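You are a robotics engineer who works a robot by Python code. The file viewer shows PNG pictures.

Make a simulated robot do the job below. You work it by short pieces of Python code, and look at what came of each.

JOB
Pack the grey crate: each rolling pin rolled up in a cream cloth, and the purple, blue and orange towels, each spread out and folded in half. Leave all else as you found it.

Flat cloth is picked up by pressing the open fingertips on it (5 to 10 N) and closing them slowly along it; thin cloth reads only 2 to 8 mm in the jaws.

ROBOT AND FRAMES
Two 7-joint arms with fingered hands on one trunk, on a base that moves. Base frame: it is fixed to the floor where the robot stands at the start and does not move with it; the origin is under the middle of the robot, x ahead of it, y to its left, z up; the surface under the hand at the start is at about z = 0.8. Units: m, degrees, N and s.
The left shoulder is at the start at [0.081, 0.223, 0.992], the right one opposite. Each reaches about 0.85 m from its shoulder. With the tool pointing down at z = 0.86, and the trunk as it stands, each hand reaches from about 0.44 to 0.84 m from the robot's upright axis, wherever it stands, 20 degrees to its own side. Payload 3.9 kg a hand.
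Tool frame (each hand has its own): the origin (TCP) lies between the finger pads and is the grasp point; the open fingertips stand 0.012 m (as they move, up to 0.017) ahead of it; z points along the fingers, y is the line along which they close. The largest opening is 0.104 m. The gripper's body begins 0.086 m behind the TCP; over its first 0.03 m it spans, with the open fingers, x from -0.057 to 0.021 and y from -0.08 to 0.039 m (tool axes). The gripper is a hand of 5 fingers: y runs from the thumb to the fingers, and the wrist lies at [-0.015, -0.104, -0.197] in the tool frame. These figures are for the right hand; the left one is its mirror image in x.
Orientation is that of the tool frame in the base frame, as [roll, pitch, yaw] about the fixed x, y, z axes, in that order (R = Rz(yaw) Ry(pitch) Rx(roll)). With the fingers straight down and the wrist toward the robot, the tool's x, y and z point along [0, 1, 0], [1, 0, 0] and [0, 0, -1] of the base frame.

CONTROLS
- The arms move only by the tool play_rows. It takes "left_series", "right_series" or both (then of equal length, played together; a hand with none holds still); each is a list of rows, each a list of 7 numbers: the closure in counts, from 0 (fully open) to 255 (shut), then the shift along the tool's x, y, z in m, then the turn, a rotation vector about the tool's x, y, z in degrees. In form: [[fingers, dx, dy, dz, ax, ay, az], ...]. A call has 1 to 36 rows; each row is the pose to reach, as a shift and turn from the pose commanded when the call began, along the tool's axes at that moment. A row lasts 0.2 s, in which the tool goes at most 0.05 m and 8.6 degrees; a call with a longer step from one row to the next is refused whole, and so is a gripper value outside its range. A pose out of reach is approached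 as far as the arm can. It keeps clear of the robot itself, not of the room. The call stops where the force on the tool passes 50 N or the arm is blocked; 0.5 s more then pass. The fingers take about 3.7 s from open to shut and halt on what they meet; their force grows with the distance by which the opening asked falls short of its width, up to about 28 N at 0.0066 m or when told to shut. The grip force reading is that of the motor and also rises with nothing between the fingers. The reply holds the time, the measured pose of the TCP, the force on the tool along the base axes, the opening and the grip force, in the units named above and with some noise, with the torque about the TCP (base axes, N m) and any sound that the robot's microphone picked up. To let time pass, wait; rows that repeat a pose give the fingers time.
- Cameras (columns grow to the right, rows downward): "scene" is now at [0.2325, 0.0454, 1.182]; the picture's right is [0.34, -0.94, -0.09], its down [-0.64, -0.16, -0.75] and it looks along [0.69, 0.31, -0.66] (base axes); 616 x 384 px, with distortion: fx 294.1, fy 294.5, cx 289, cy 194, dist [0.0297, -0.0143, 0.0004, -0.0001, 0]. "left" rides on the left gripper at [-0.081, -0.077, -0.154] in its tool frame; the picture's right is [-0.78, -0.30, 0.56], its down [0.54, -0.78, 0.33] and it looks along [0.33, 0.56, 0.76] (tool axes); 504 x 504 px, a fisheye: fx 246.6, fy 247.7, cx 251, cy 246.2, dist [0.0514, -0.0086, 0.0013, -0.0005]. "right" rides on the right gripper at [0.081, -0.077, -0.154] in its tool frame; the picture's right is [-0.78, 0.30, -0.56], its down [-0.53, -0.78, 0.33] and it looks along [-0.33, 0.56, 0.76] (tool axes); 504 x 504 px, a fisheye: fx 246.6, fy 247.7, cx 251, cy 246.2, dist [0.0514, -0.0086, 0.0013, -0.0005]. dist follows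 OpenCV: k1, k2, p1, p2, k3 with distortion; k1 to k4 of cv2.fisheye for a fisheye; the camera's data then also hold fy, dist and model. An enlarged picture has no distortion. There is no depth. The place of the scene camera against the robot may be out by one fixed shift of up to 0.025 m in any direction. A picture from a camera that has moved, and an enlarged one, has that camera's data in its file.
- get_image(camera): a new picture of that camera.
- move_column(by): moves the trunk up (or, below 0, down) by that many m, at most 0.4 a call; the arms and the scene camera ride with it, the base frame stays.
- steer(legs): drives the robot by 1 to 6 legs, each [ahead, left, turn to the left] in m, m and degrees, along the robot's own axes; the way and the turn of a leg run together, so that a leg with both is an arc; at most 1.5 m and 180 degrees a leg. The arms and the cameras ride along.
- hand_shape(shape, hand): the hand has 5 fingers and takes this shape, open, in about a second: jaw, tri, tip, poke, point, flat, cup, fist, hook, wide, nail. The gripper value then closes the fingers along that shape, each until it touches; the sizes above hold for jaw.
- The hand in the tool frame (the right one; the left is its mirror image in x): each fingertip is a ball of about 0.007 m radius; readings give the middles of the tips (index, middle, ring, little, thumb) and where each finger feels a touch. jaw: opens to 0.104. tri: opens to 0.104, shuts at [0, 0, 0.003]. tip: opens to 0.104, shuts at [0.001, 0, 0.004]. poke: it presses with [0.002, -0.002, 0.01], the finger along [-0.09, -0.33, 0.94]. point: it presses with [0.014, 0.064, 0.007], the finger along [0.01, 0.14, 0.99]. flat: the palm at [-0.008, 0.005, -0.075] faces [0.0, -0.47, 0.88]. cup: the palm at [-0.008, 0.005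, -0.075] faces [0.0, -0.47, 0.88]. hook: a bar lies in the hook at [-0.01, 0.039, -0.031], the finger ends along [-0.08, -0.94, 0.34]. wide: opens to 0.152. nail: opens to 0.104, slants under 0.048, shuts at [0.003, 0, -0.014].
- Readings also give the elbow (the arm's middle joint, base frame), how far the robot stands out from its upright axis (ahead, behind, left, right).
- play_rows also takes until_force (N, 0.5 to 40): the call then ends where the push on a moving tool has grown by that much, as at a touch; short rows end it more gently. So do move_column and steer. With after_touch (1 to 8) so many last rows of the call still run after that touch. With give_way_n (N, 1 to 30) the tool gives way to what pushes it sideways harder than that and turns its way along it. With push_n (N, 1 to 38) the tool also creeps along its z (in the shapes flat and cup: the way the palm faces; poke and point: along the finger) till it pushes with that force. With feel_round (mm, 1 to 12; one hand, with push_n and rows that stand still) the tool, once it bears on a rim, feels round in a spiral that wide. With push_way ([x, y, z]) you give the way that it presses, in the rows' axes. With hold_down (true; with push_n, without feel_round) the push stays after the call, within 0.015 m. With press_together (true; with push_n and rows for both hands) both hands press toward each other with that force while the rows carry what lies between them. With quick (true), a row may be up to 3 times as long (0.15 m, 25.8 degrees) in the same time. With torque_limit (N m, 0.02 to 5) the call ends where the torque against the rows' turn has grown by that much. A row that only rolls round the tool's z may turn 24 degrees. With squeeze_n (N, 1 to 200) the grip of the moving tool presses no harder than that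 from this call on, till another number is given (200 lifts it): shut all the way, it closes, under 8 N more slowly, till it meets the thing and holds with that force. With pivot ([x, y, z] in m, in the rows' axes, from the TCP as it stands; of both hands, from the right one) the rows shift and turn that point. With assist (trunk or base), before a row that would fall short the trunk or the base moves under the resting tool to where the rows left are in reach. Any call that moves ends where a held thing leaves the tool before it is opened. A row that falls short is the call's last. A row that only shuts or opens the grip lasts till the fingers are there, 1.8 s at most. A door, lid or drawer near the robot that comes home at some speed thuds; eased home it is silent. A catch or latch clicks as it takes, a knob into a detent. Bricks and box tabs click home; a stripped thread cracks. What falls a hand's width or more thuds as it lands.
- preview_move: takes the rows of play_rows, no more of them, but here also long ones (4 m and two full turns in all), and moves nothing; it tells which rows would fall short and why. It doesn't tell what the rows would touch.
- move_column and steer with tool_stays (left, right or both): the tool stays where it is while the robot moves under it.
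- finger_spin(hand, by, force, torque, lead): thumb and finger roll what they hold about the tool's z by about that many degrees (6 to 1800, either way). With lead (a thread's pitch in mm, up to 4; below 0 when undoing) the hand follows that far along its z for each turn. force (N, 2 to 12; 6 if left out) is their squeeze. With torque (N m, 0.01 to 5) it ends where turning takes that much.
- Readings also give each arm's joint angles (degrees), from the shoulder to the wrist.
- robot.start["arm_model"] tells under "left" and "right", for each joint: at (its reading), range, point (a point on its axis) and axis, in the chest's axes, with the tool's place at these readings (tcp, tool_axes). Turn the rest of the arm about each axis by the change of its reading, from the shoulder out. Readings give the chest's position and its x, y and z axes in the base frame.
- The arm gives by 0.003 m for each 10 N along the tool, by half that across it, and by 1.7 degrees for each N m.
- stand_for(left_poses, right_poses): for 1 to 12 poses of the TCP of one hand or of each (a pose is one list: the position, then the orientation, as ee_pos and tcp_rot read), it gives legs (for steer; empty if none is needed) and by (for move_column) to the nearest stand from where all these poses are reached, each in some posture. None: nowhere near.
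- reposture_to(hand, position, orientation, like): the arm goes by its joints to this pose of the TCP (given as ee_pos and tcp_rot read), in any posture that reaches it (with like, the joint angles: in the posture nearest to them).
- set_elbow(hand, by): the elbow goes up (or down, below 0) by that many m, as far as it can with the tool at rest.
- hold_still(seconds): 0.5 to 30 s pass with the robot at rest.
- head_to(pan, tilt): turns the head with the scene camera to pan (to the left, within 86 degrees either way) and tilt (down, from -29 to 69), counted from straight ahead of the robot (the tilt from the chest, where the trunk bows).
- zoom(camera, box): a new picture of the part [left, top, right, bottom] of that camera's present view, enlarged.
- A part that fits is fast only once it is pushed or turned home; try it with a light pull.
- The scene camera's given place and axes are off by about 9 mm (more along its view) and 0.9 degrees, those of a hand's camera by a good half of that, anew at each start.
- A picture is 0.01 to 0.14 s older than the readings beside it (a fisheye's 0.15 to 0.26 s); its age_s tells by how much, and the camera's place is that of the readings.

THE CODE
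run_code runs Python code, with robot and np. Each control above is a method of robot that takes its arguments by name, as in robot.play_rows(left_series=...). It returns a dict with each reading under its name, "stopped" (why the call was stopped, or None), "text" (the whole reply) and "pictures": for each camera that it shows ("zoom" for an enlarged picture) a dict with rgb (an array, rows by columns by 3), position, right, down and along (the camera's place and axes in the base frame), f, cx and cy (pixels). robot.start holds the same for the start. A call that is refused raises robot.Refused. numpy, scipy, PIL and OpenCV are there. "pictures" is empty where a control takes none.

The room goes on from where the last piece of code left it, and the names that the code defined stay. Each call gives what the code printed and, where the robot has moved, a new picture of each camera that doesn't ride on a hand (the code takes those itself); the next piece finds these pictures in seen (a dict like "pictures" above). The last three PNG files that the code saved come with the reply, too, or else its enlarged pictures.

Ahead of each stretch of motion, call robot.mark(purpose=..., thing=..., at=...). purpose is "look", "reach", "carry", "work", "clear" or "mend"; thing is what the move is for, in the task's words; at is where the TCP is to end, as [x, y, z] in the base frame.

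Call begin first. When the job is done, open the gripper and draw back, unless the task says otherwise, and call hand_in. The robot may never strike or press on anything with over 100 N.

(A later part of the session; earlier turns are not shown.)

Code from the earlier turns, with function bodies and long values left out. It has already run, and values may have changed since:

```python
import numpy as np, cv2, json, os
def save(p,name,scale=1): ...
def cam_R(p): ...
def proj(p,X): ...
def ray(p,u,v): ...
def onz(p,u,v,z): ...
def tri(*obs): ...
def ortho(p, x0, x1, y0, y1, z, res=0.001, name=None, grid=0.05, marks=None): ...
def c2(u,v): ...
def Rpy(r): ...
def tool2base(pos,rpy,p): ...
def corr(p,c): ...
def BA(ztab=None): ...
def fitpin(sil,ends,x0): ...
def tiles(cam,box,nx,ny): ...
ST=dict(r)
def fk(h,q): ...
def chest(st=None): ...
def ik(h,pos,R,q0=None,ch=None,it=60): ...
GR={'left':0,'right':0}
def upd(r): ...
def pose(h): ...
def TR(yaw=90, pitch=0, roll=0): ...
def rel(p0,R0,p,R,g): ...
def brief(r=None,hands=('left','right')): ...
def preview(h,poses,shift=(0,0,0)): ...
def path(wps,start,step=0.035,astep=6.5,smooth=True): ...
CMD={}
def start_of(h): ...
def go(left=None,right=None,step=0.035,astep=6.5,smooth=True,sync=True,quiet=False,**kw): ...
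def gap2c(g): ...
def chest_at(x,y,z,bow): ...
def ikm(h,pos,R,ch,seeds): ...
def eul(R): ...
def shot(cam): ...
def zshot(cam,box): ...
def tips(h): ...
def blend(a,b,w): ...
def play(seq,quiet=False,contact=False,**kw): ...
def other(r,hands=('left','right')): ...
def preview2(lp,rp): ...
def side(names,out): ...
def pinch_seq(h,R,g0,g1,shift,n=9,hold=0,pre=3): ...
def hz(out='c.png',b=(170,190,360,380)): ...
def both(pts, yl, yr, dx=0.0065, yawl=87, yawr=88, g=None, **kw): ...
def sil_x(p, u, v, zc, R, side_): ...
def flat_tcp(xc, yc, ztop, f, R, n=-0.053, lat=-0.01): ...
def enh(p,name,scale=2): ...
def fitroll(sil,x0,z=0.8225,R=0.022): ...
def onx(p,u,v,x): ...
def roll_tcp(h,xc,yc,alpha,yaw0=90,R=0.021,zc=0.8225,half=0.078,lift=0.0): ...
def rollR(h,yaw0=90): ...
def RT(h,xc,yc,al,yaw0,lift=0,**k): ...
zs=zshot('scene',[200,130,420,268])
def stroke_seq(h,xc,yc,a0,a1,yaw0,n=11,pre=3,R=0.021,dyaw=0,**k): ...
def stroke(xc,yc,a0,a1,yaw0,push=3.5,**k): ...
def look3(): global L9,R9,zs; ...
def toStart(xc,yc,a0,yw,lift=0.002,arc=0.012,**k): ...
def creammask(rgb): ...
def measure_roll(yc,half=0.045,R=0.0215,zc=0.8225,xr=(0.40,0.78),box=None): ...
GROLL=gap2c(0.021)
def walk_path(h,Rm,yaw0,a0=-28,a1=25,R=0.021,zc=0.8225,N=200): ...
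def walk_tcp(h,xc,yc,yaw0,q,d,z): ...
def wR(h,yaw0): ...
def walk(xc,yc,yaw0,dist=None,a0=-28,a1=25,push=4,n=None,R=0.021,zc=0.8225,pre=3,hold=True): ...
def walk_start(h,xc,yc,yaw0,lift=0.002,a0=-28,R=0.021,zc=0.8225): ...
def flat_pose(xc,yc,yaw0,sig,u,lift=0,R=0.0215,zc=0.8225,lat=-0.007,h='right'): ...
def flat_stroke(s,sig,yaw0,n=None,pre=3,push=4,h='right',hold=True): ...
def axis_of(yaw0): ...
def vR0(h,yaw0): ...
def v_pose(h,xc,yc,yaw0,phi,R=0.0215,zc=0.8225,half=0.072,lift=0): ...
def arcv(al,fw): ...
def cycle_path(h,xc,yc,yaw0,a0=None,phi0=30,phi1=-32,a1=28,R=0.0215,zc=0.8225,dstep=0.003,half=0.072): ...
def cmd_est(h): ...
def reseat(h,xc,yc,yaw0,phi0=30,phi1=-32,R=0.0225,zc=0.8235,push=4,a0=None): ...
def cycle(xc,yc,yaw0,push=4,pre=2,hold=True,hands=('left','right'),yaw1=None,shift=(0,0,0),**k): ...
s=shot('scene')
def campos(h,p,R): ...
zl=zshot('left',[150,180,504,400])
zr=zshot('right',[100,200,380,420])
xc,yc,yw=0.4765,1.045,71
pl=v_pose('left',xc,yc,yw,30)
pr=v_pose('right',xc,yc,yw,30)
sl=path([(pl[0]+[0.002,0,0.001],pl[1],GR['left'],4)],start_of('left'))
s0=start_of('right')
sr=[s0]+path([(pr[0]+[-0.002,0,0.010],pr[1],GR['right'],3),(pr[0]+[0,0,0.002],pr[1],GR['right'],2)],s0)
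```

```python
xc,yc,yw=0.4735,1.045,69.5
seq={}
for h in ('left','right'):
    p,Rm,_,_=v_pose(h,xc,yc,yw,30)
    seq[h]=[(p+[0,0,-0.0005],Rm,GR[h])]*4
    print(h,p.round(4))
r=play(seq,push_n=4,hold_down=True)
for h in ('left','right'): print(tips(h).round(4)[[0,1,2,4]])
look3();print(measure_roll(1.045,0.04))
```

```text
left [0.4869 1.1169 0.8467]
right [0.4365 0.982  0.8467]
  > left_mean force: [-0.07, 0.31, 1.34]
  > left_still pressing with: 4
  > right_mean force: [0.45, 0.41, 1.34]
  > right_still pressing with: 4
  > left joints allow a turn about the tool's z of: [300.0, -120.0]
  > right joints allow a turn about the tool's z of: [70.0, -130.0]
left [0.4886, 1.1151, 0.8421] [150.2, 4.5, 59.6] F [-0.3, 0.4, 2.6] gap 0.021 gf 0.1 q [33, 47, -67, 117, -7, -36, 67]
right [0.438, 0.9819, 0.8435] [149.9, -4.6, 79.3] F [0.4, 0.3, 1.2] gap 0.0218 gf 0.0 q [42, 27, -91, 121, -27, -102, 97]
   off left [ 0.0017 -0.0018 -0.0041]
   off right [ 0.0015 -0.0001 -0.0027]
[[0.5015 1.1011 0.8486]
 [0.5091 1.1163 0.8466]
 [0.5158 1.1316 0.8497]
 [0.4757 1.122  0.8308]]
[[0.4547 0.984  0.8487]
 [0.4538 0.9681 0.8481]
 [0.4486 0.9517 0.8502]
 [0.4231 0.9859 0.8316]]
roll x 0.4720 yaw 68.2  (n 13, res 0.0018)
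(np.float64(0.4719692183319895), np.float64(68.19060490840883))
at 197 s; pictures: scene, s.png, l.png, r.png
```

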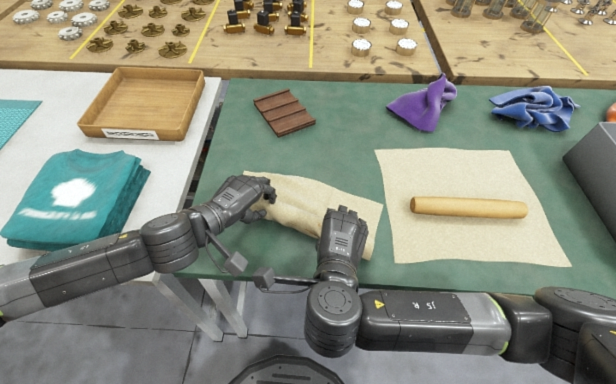

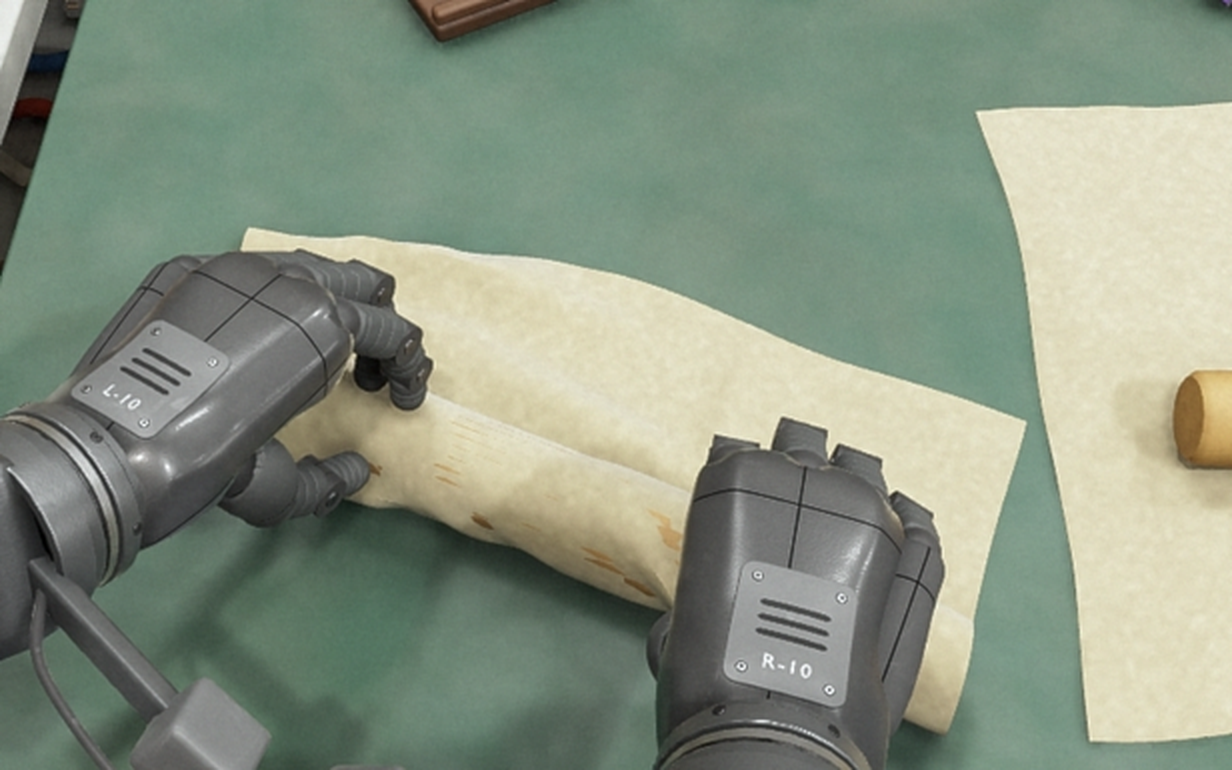

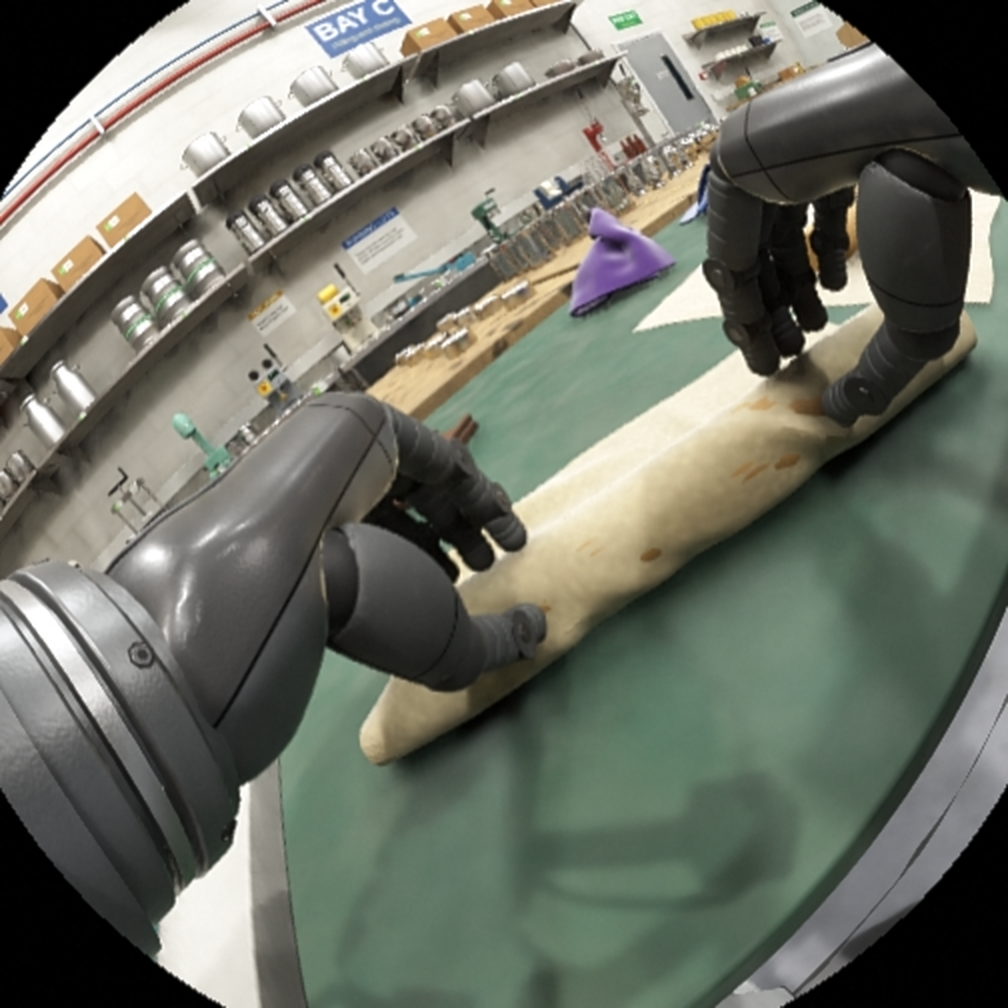

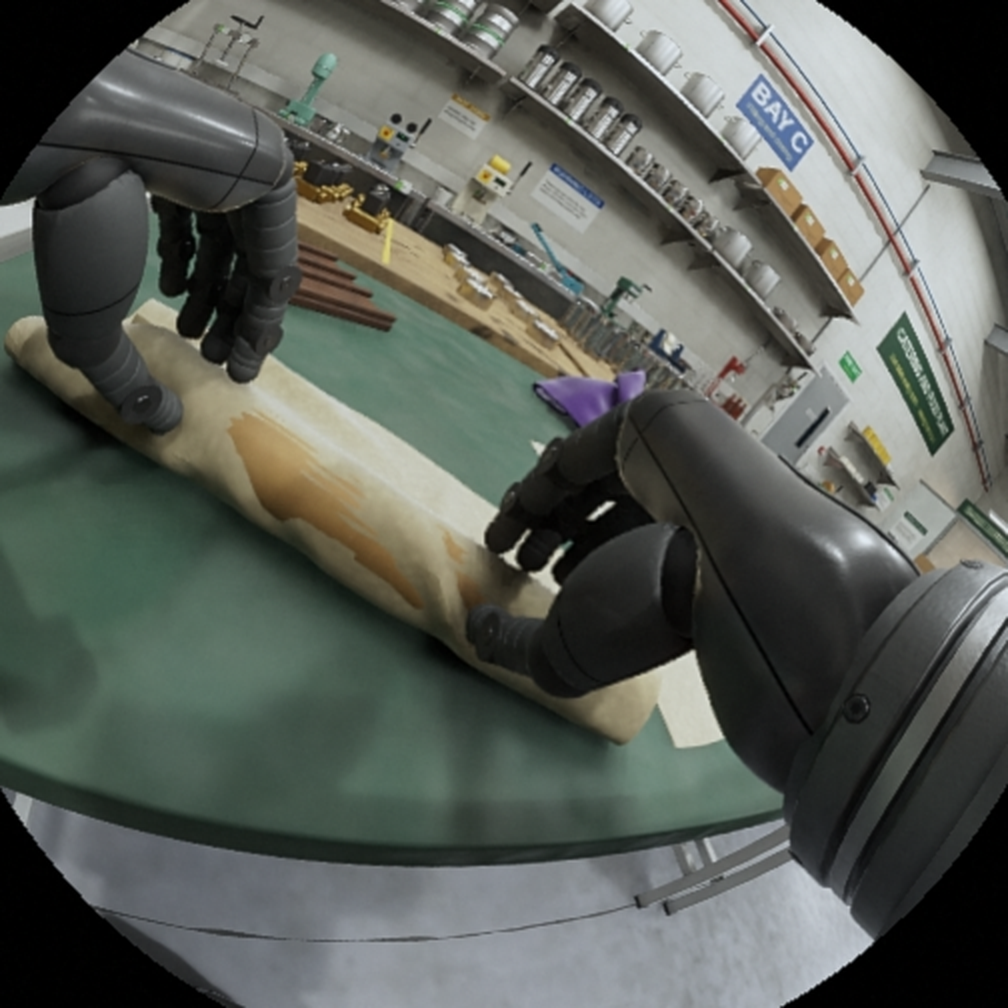

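```python
xc,yc,yw=0.4755,1.045,69.5
d=cycle(xc,yc,yw,push=4.5,pre=3,yaw1=80,phi0=30,phi1=-27,a1=None,R=0.0205,zc=0.8205,shift=(0.006,0,0))
for h in ('left','right'): print(tips(h).round(4)[[0,1,2,4]])
look3();print(measure_roll(1.045,0.04))
```

```text
> left_still pressing with: 4.5
  > left_touch: [-, -, -, -, [-0.0003, -0.0148, 0.0086]]
  > right_still pressing with: 4.5
  > right_touch: [-, -, -, -, [-0.0008, -0.0156, 0.0094]]
  > left joints allow a turn about the tool's z of: [80.0, -100.0]
  > right joints allow a turn about the tool's z of: [110.0, -120.0]
left [0.5266, 1.1027, 0.8422] [-152.8, 10.9, 78.4] F [0.6, -0.7, 4.9] gap 0.0199 gf 0.9 q [65, 25, -73, 81, 68, -77, 41]
right [0.5018, 0.9647, 0.8403] [-152.3, -11.0, 81.1] F [-2.2, -1.2, 11.5] gap 0.0221 gf 0.1 q [55, 29, -62, 93, 55, -85, 63]
   off left [ 0.0015 -0.0022  0.0005]
   off right [ 0.0021  0.     -0.0028]
rolled 0.0204 expected x 0.4959
[[0.5384 1.0944 0.8333]
 [0.5404 1.1079 0.8289]
 [0.5428 1.1253 0.8308]
 [0.5091 1.1067 0.8483]]
[[0.5154 0.9703 0.8305]
 [0.5137 0.954  0.8273]
 [0.5138 0.9376 0.8265]
 [0.4823 0.9666 0.8475]]
roll x 0.5001 yaw 82.2  (n 13, res 0.0012)
(np.float64(0.5000688556346012), np.float64(82.22241080417612))
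at 201 s; pictures: scene, s.png, l.png, r.png
```

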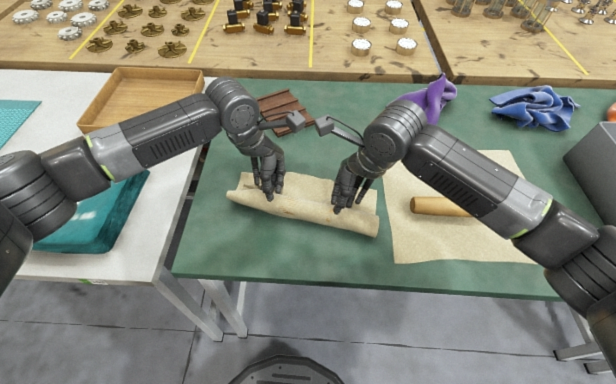

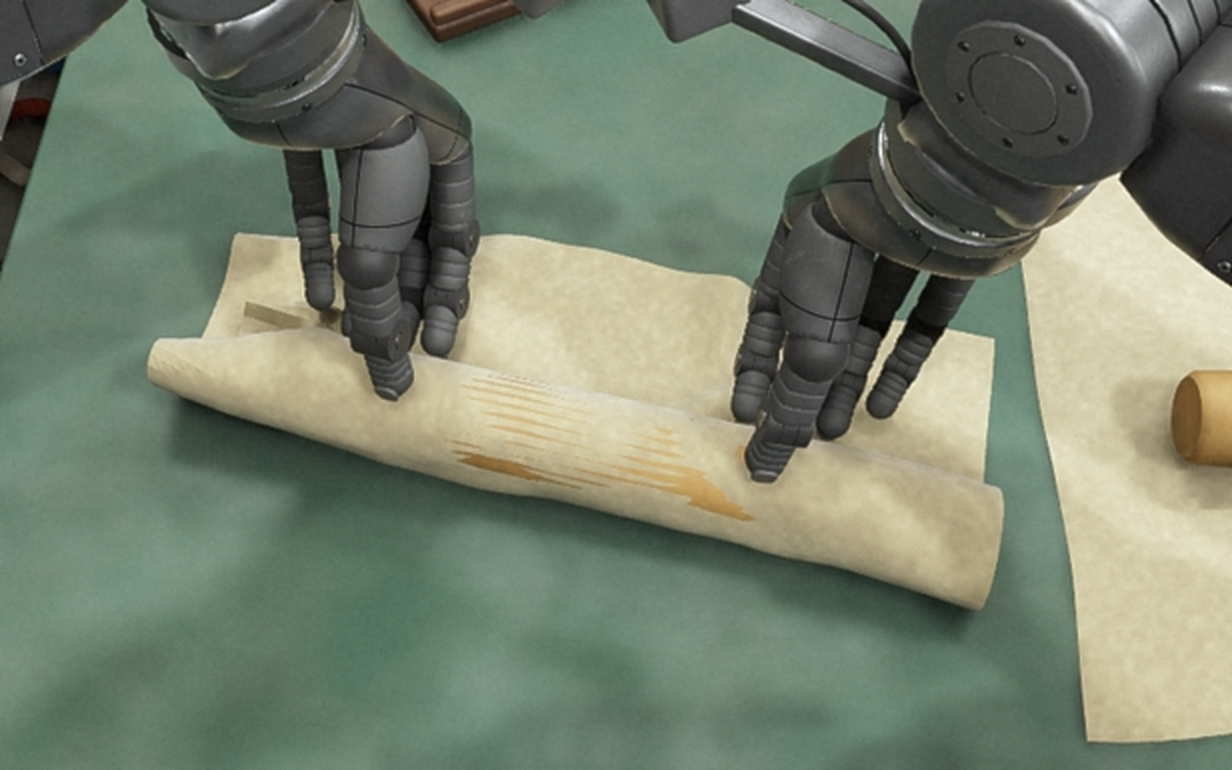

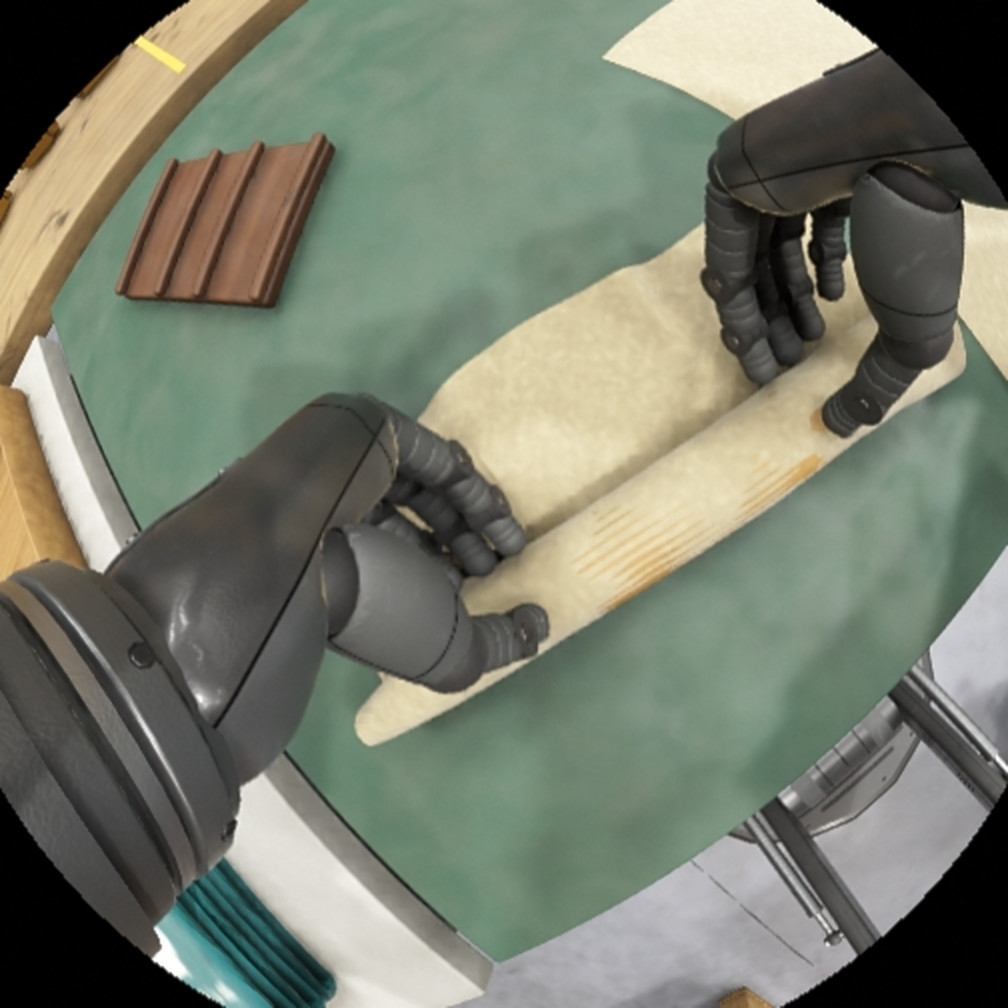

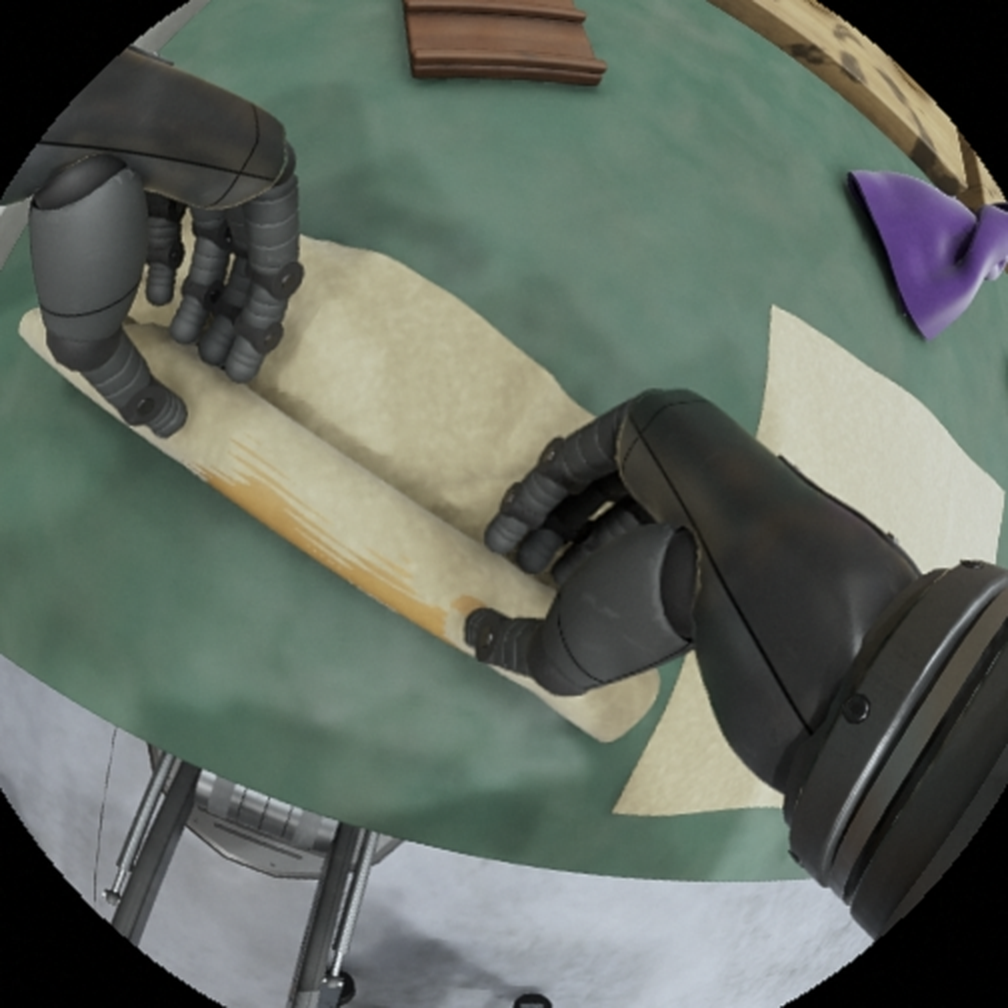

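```python
for (u,v) in [(235,233),(520,237),(730,277),(900,325),(995,338)]:
    print(np.round(onz(zs,*c2(u,v),0.802),4))
for (u,v) in [(150,360),(1000,550)]:
    print('end',np.round(onz(zs,*c2(u,v),0.8225),4))
zl=zshot('left',[220,130,460,370]);save(zl,'l.png',2)
zr=zshot('right',[40,110,300,370]);save(zr,'r.png',2)
z2=zshot('scene',[215,160,305,230]);save(z2,'s.png',2)
r=robot.hold_still(seconds=0.5) if False else None
print(ST['right_ft_force'])
```

```text
[0.6127 1.1897 0.802 ]
[0.6191 1.0644 0.802 ]
[0.6029 0.9727 0.802 ]
[0.5819 0.9015 0.802 ]
[0.5778 0.8623 0.802 ]
end [0.5276 1.207  0.8225]
end [0.464  0.877  0.8225]
[-2.2, -1.2, 11.5]
at 201 s; pictures: l.png, r.png, s.png
```

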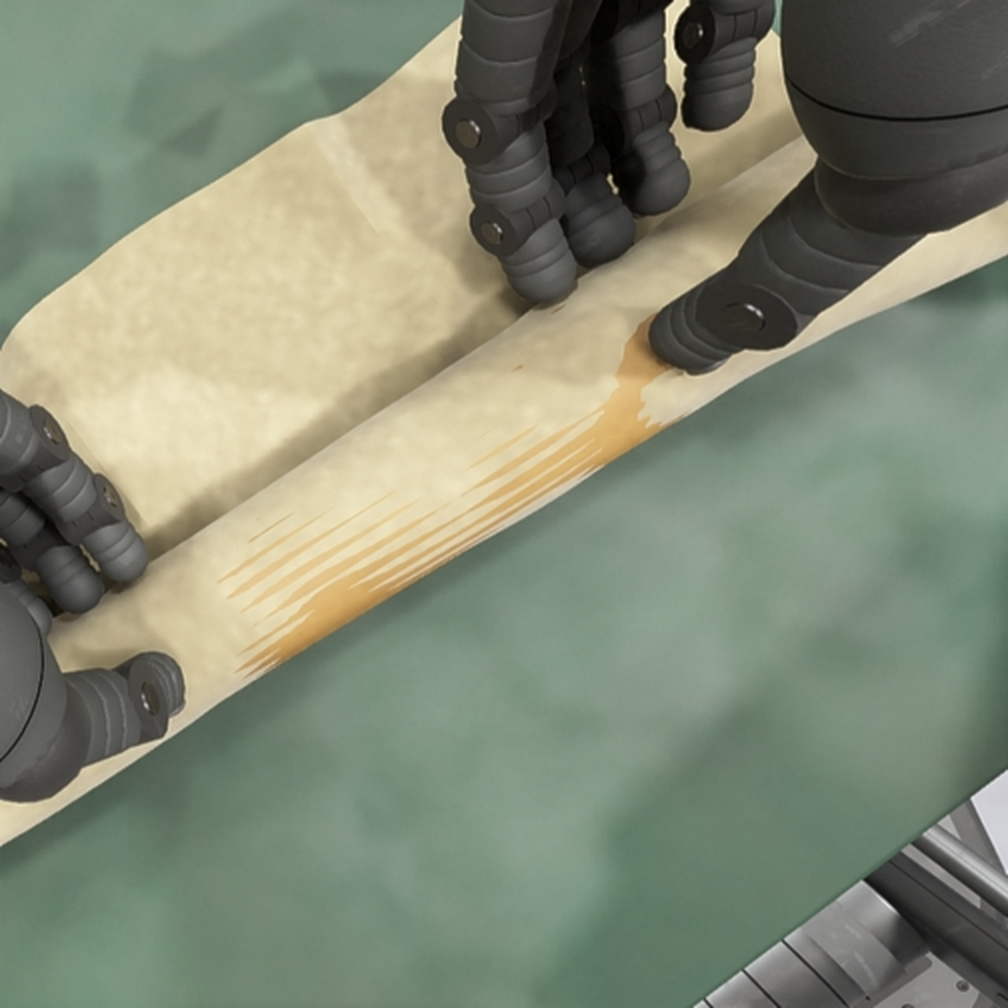

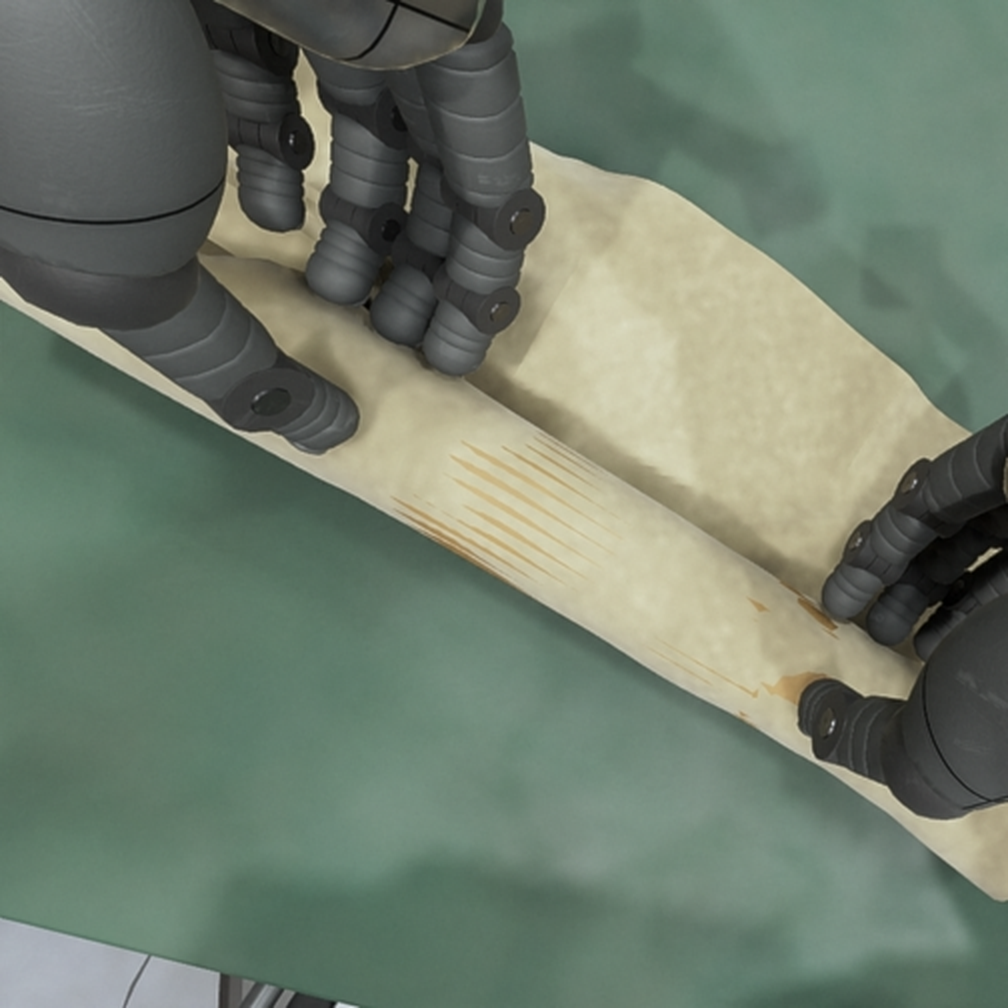

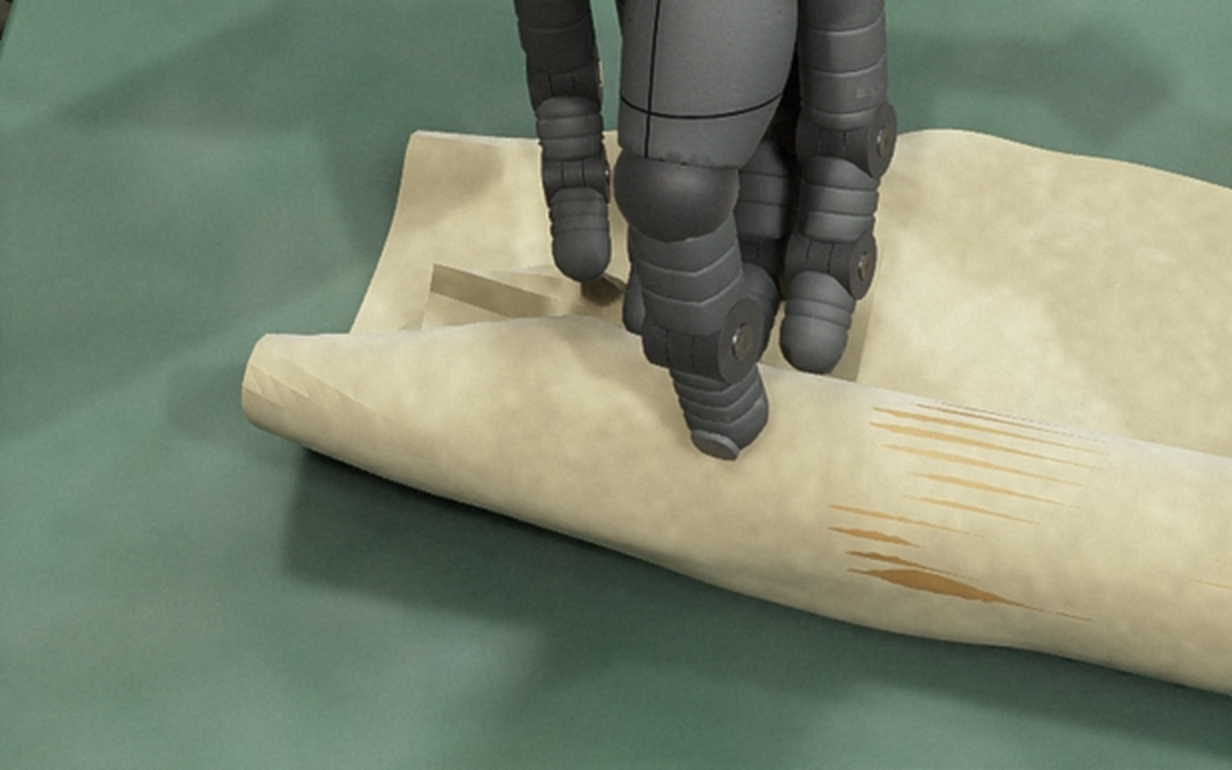

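```python
def swing_back(xc,yc,yaw0,phi1=-27,phi0=30,a0=-35,R=0.021,zc=0.821,hover=0.009):
    seq={}
    for h in ('left','right'):
        cmd_est(h);p0,R0,g=start_of(h);pm=pose(h)[0]
        pe,Re=cycle_path(h,xc,yc,yaw0,a0=a0,phi0=phi0,R=R,zc=zc)[0][0];pe=pe+[0,0,hover]
        pv=v_pose(h,xc,yc,yaw0,phi0,R,zc)[0]
        s=[(pm+[0.001,0,0.009],R0,g)]
        n=8
        for i,ph in enumerate(np.linspace(phi1,phi0,n+1)[1:]):
            t=(i+1)/n
            p,Rm,_,_=v_pose(h,xc,yc,yaw0,ph,R+0.004,zc,lift=0.007)
            p0_=v_pose(h,xc,yc,yaw0,phi0,R+0.004,zc,lift=0.007)[0]
            s.append((p+(pe-p0_)*t**2,blend(R0,Re,t),g))
        seq[h]=s
    return play(seq)
robot.mark(purpose='work',thing='rolling pin in the left cream cloth',at=[0.49,1.11,0.855])
r=swing_back(0.5015,1.040,82)
for h in ('left','right'): print(tips(h).round(4)[[0,1,2,4]])
look3();print(measure_roll(1.04,0.04))
```

```text
STOPPED: stopped in row 4 (left hand): the held thing left the tool; the commanded pose is now the measured one
  > left joints allow a turn about the tool's z of: [130.0, -140.0]
  > right joints allow a turn about the tool's z of: [120.0, -210.0]
  > stopped in row 4 (left hand): the held thing left the tool; the commanded pose is now the measured one
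left [0.5189, 1.1116, 0.8564] [-167.3, 9.8, 76.6] F [0.3, 0.3, -0.1] gap 0.0193 gf 0.0 q [62, 34, -73, 99, 54, -70, 51]
right [0.5006, 0.9658, 0.8605] [-167.3, -10.0, 84.3] F [0.2, -0.4, -0.2] gap 0.0213 gf 0.1 q [54, 32, -64, 106, 41, -84, 71]
   off left [ 0.0413 -0.0045  0.0072]
   off right [ 0.043  -0.0077  0.0113]
[[0.5325 1.1007 0.8497]
 [0.5375 1.1172 0.847 ]
 [0.542  1.1331 0.8484]
 [0.5012 1.1157 0.858 ]]
[[0.5162 0.9711 0.8542]
 [0.5155 0.9546 0.8514]
 [0.5157 0.9382 0.8515]
 [0.4816 0.9668 0.8613]]
roll x 0.4997 yaw 80.9  (n 13, res 0.0010)
(np.float64(0.49973110436643675), np.float64(80.94294419714265))
at 203 s; pictures: scene, s.png, l.png, r.png
```

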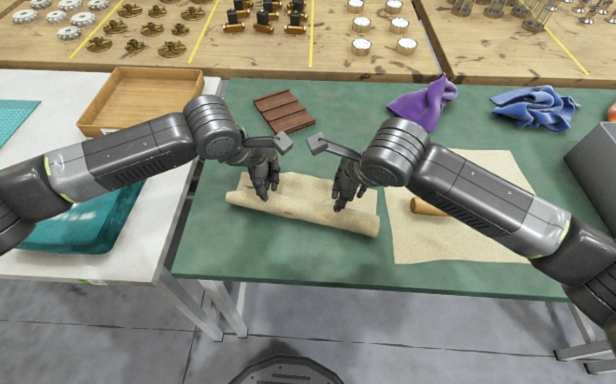

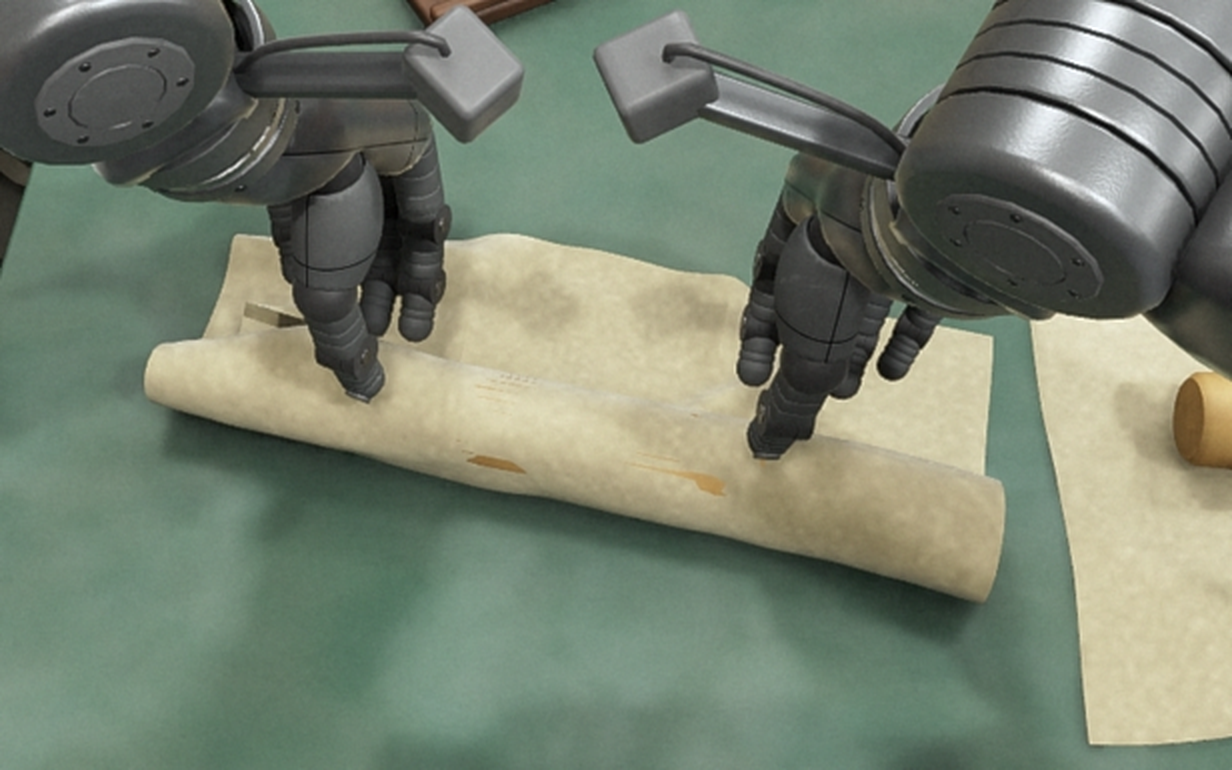

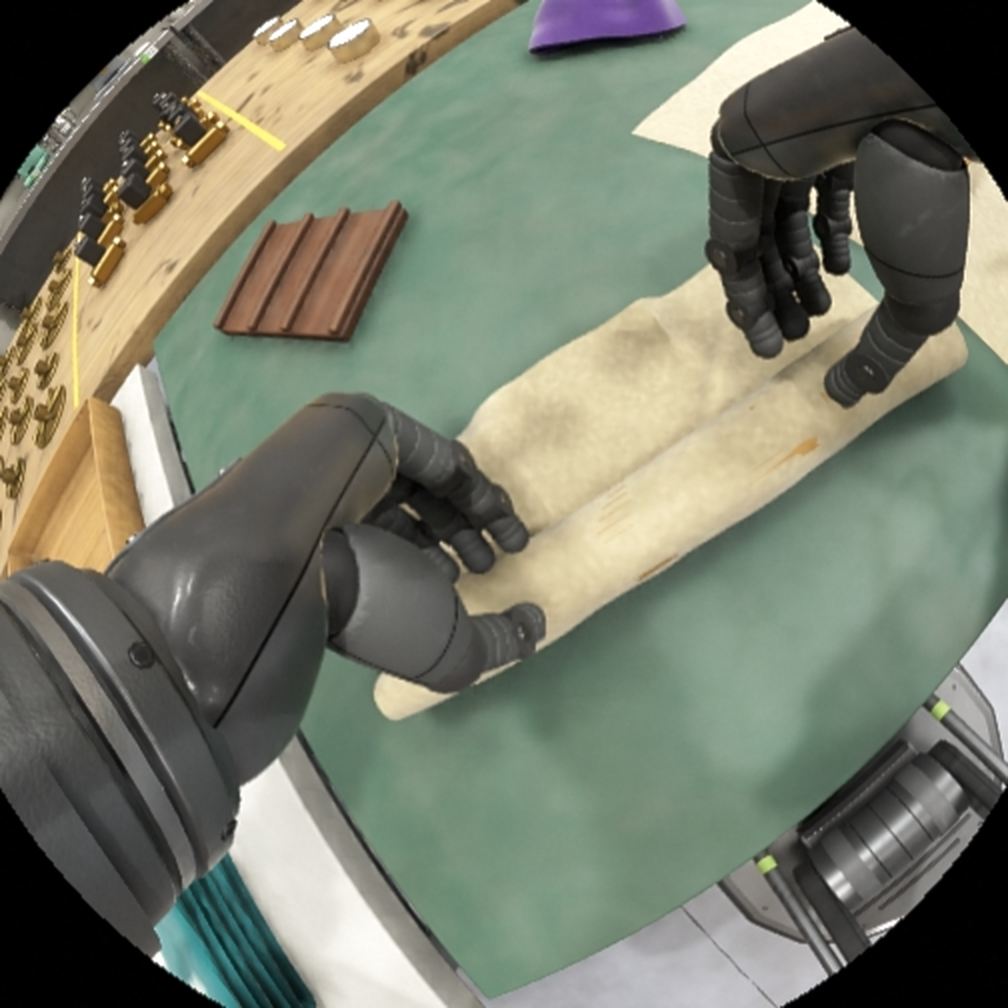

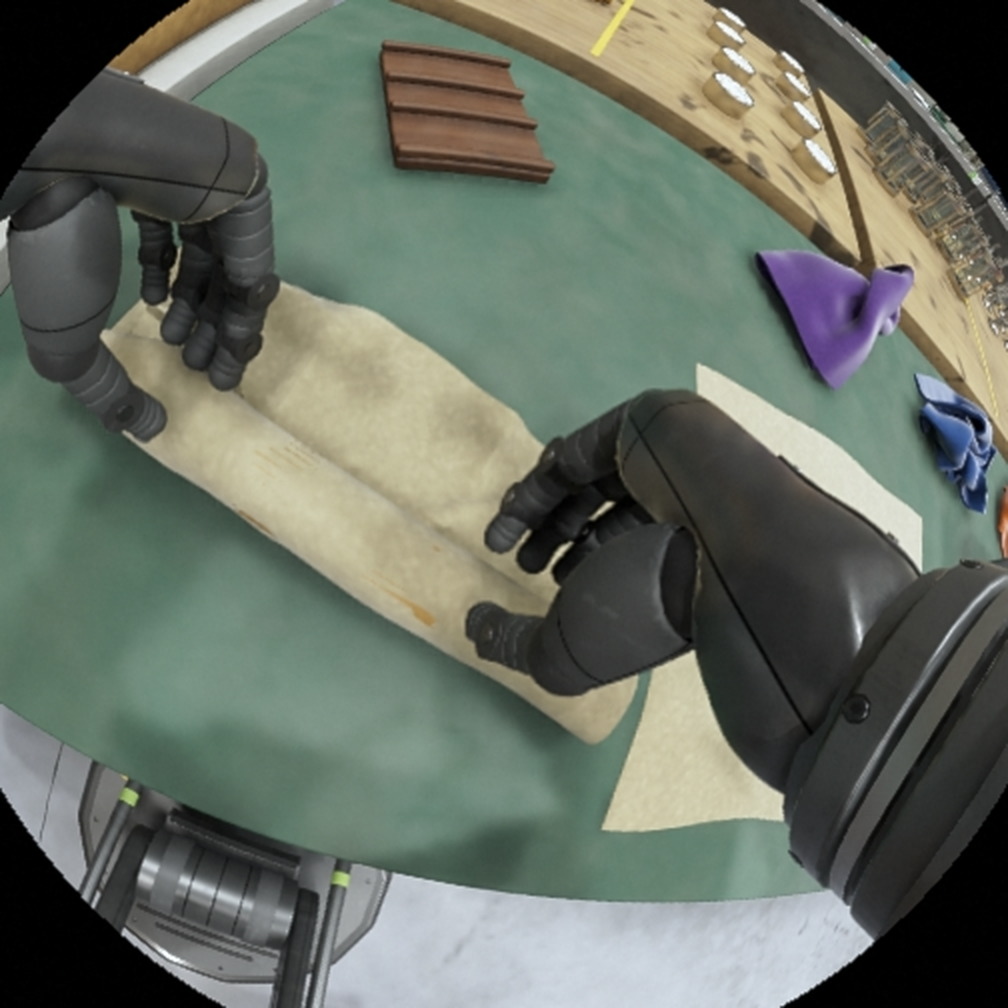

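```python
def swing_back(xc,yc,yaw0,phi1=-27,phi0=30,a0=-35,R=0.021,zc=0.821,hover=0.003,lift=True):
    seq={}
    for h in ('left','right'):
        if lift: cmd_est(h)
        p0,R0,g=start_of(h);pm=pose(h)[0];g=GROLL
        pe,Re=cycle_path(h,xc,yc,yaw0,a0=a0,phi0=phi0,R=R,zc=zc)[0][0]
        go_=gap2c(0.028)
        s=[(pm+[0.0,0,0.005],R0,go_),(pm+[0.0,0,0.011],R0,go_)] if lift else []
        n=int(np.ceil((phi0-phi1)/7.2))
        pz=v_pose(h,xc,yc,yaw0,phi0,R+0.004,zc,lift=0.008)[0]
        for i,ph in enumerate(np.linspace(phi1,phi0,n+1)[1:]):
            t=(i+1)/n
            p,Rm,_,_=v_pose(h,xc,yc,yaw0,ph,R+0.004,zc,lift=0.008)
            s.append((p+(pe+[0.002,0,0.011]-pz)*t**2,blend(R0,Re,t),go_ if (lift and t<0.4) else g))
        s.append((pe+[0,0,hover],Re,g))
        seq[h]=s
    return play(seq)
xc,yc,yw=0.5015,1.040,81.5
r=swing_back(xc,yc,yw,phi1=-13,lift=False)
r=play({h:[start_of(h)]*3 for h in ('left','right')},push_n=4,hold_down=True)
for h in ('left','right'): print(tips(h).round(4)[[0,1,2,4]])
look3();print(measure_roll(1.04,0.04))
```

```text
> left joints allow a turn about the tool's z of: [320.0, -110.0]
  > right joints allow a turn about the tool's z of: [80.0, -110.0]
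left [0.4766, 1.1168, 0.8443] [149.9, 4.8, 71.8] F [0.3, 0.2, 0.2] gap 0.0193 gf 0.0 q [35, 45, -74, 122, -20, -54, 80]
right [0.4556, 0.974, 0.8434] [150.2, -4.8, 91.3] F [0.6, 0.2, 0.9] gap 0.0213 gf 0.1 q [38, 35, -83, 123, -26, -82, 90]
   off left [-0.0017  0.0005  0.0011]
  > left_mean force: [0.13, 0.08, 0.13]
  > left_still pressing with: 4
  > right_mean force: [0.66, 0.15, 0.74]
  > right_still pressing with: 4
  > left joints allow a turn about the tool's z of: [320.0, -110.0]
  > right joints allow a turn about the tool's z of: [90.0, -110.0]
left [0.4784, 1.1153, 0.8401] [149.9, 4.8, 71.8] F [0.1, 0.1, 0.0] gap 0.0193 gf 0.0 q [34, 44, -74, 121, -20, -54, 81]
right [0.4573, 0.9744, 0.8401] [150.2, -4.8, 91.2] F [0.6, 0.0, 1.0] gap 0.0213 gf 0.0 q [38, 35, -83, 122, -26, -82, 90]
   off left [ 0.0014 -0.0014 -0.0039]
   off right [ 0.0014  0.0004 -0.0032]
[[0.4927 1.1045 0.8455]
 [0.4987 1.1209 0.845 ]
 [0.5015 1.1371 0.8472]
 [0.4643 1.1185 0.8289]]
[[0.4733 0.9799 0.8453]
 [0.4733 0.964  0.8451]
 [0.4739 0.947  0.8466]
 [0.4427 0.9744 0.8279]]
roll x 0.4997 yaw 81.1  (n 13, res 0.0012)
(np.float64(0.4996708878008046), np.float64(81.08202912958616))
at 206 s; pictures: scene, s.png, l.png, r.png
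```

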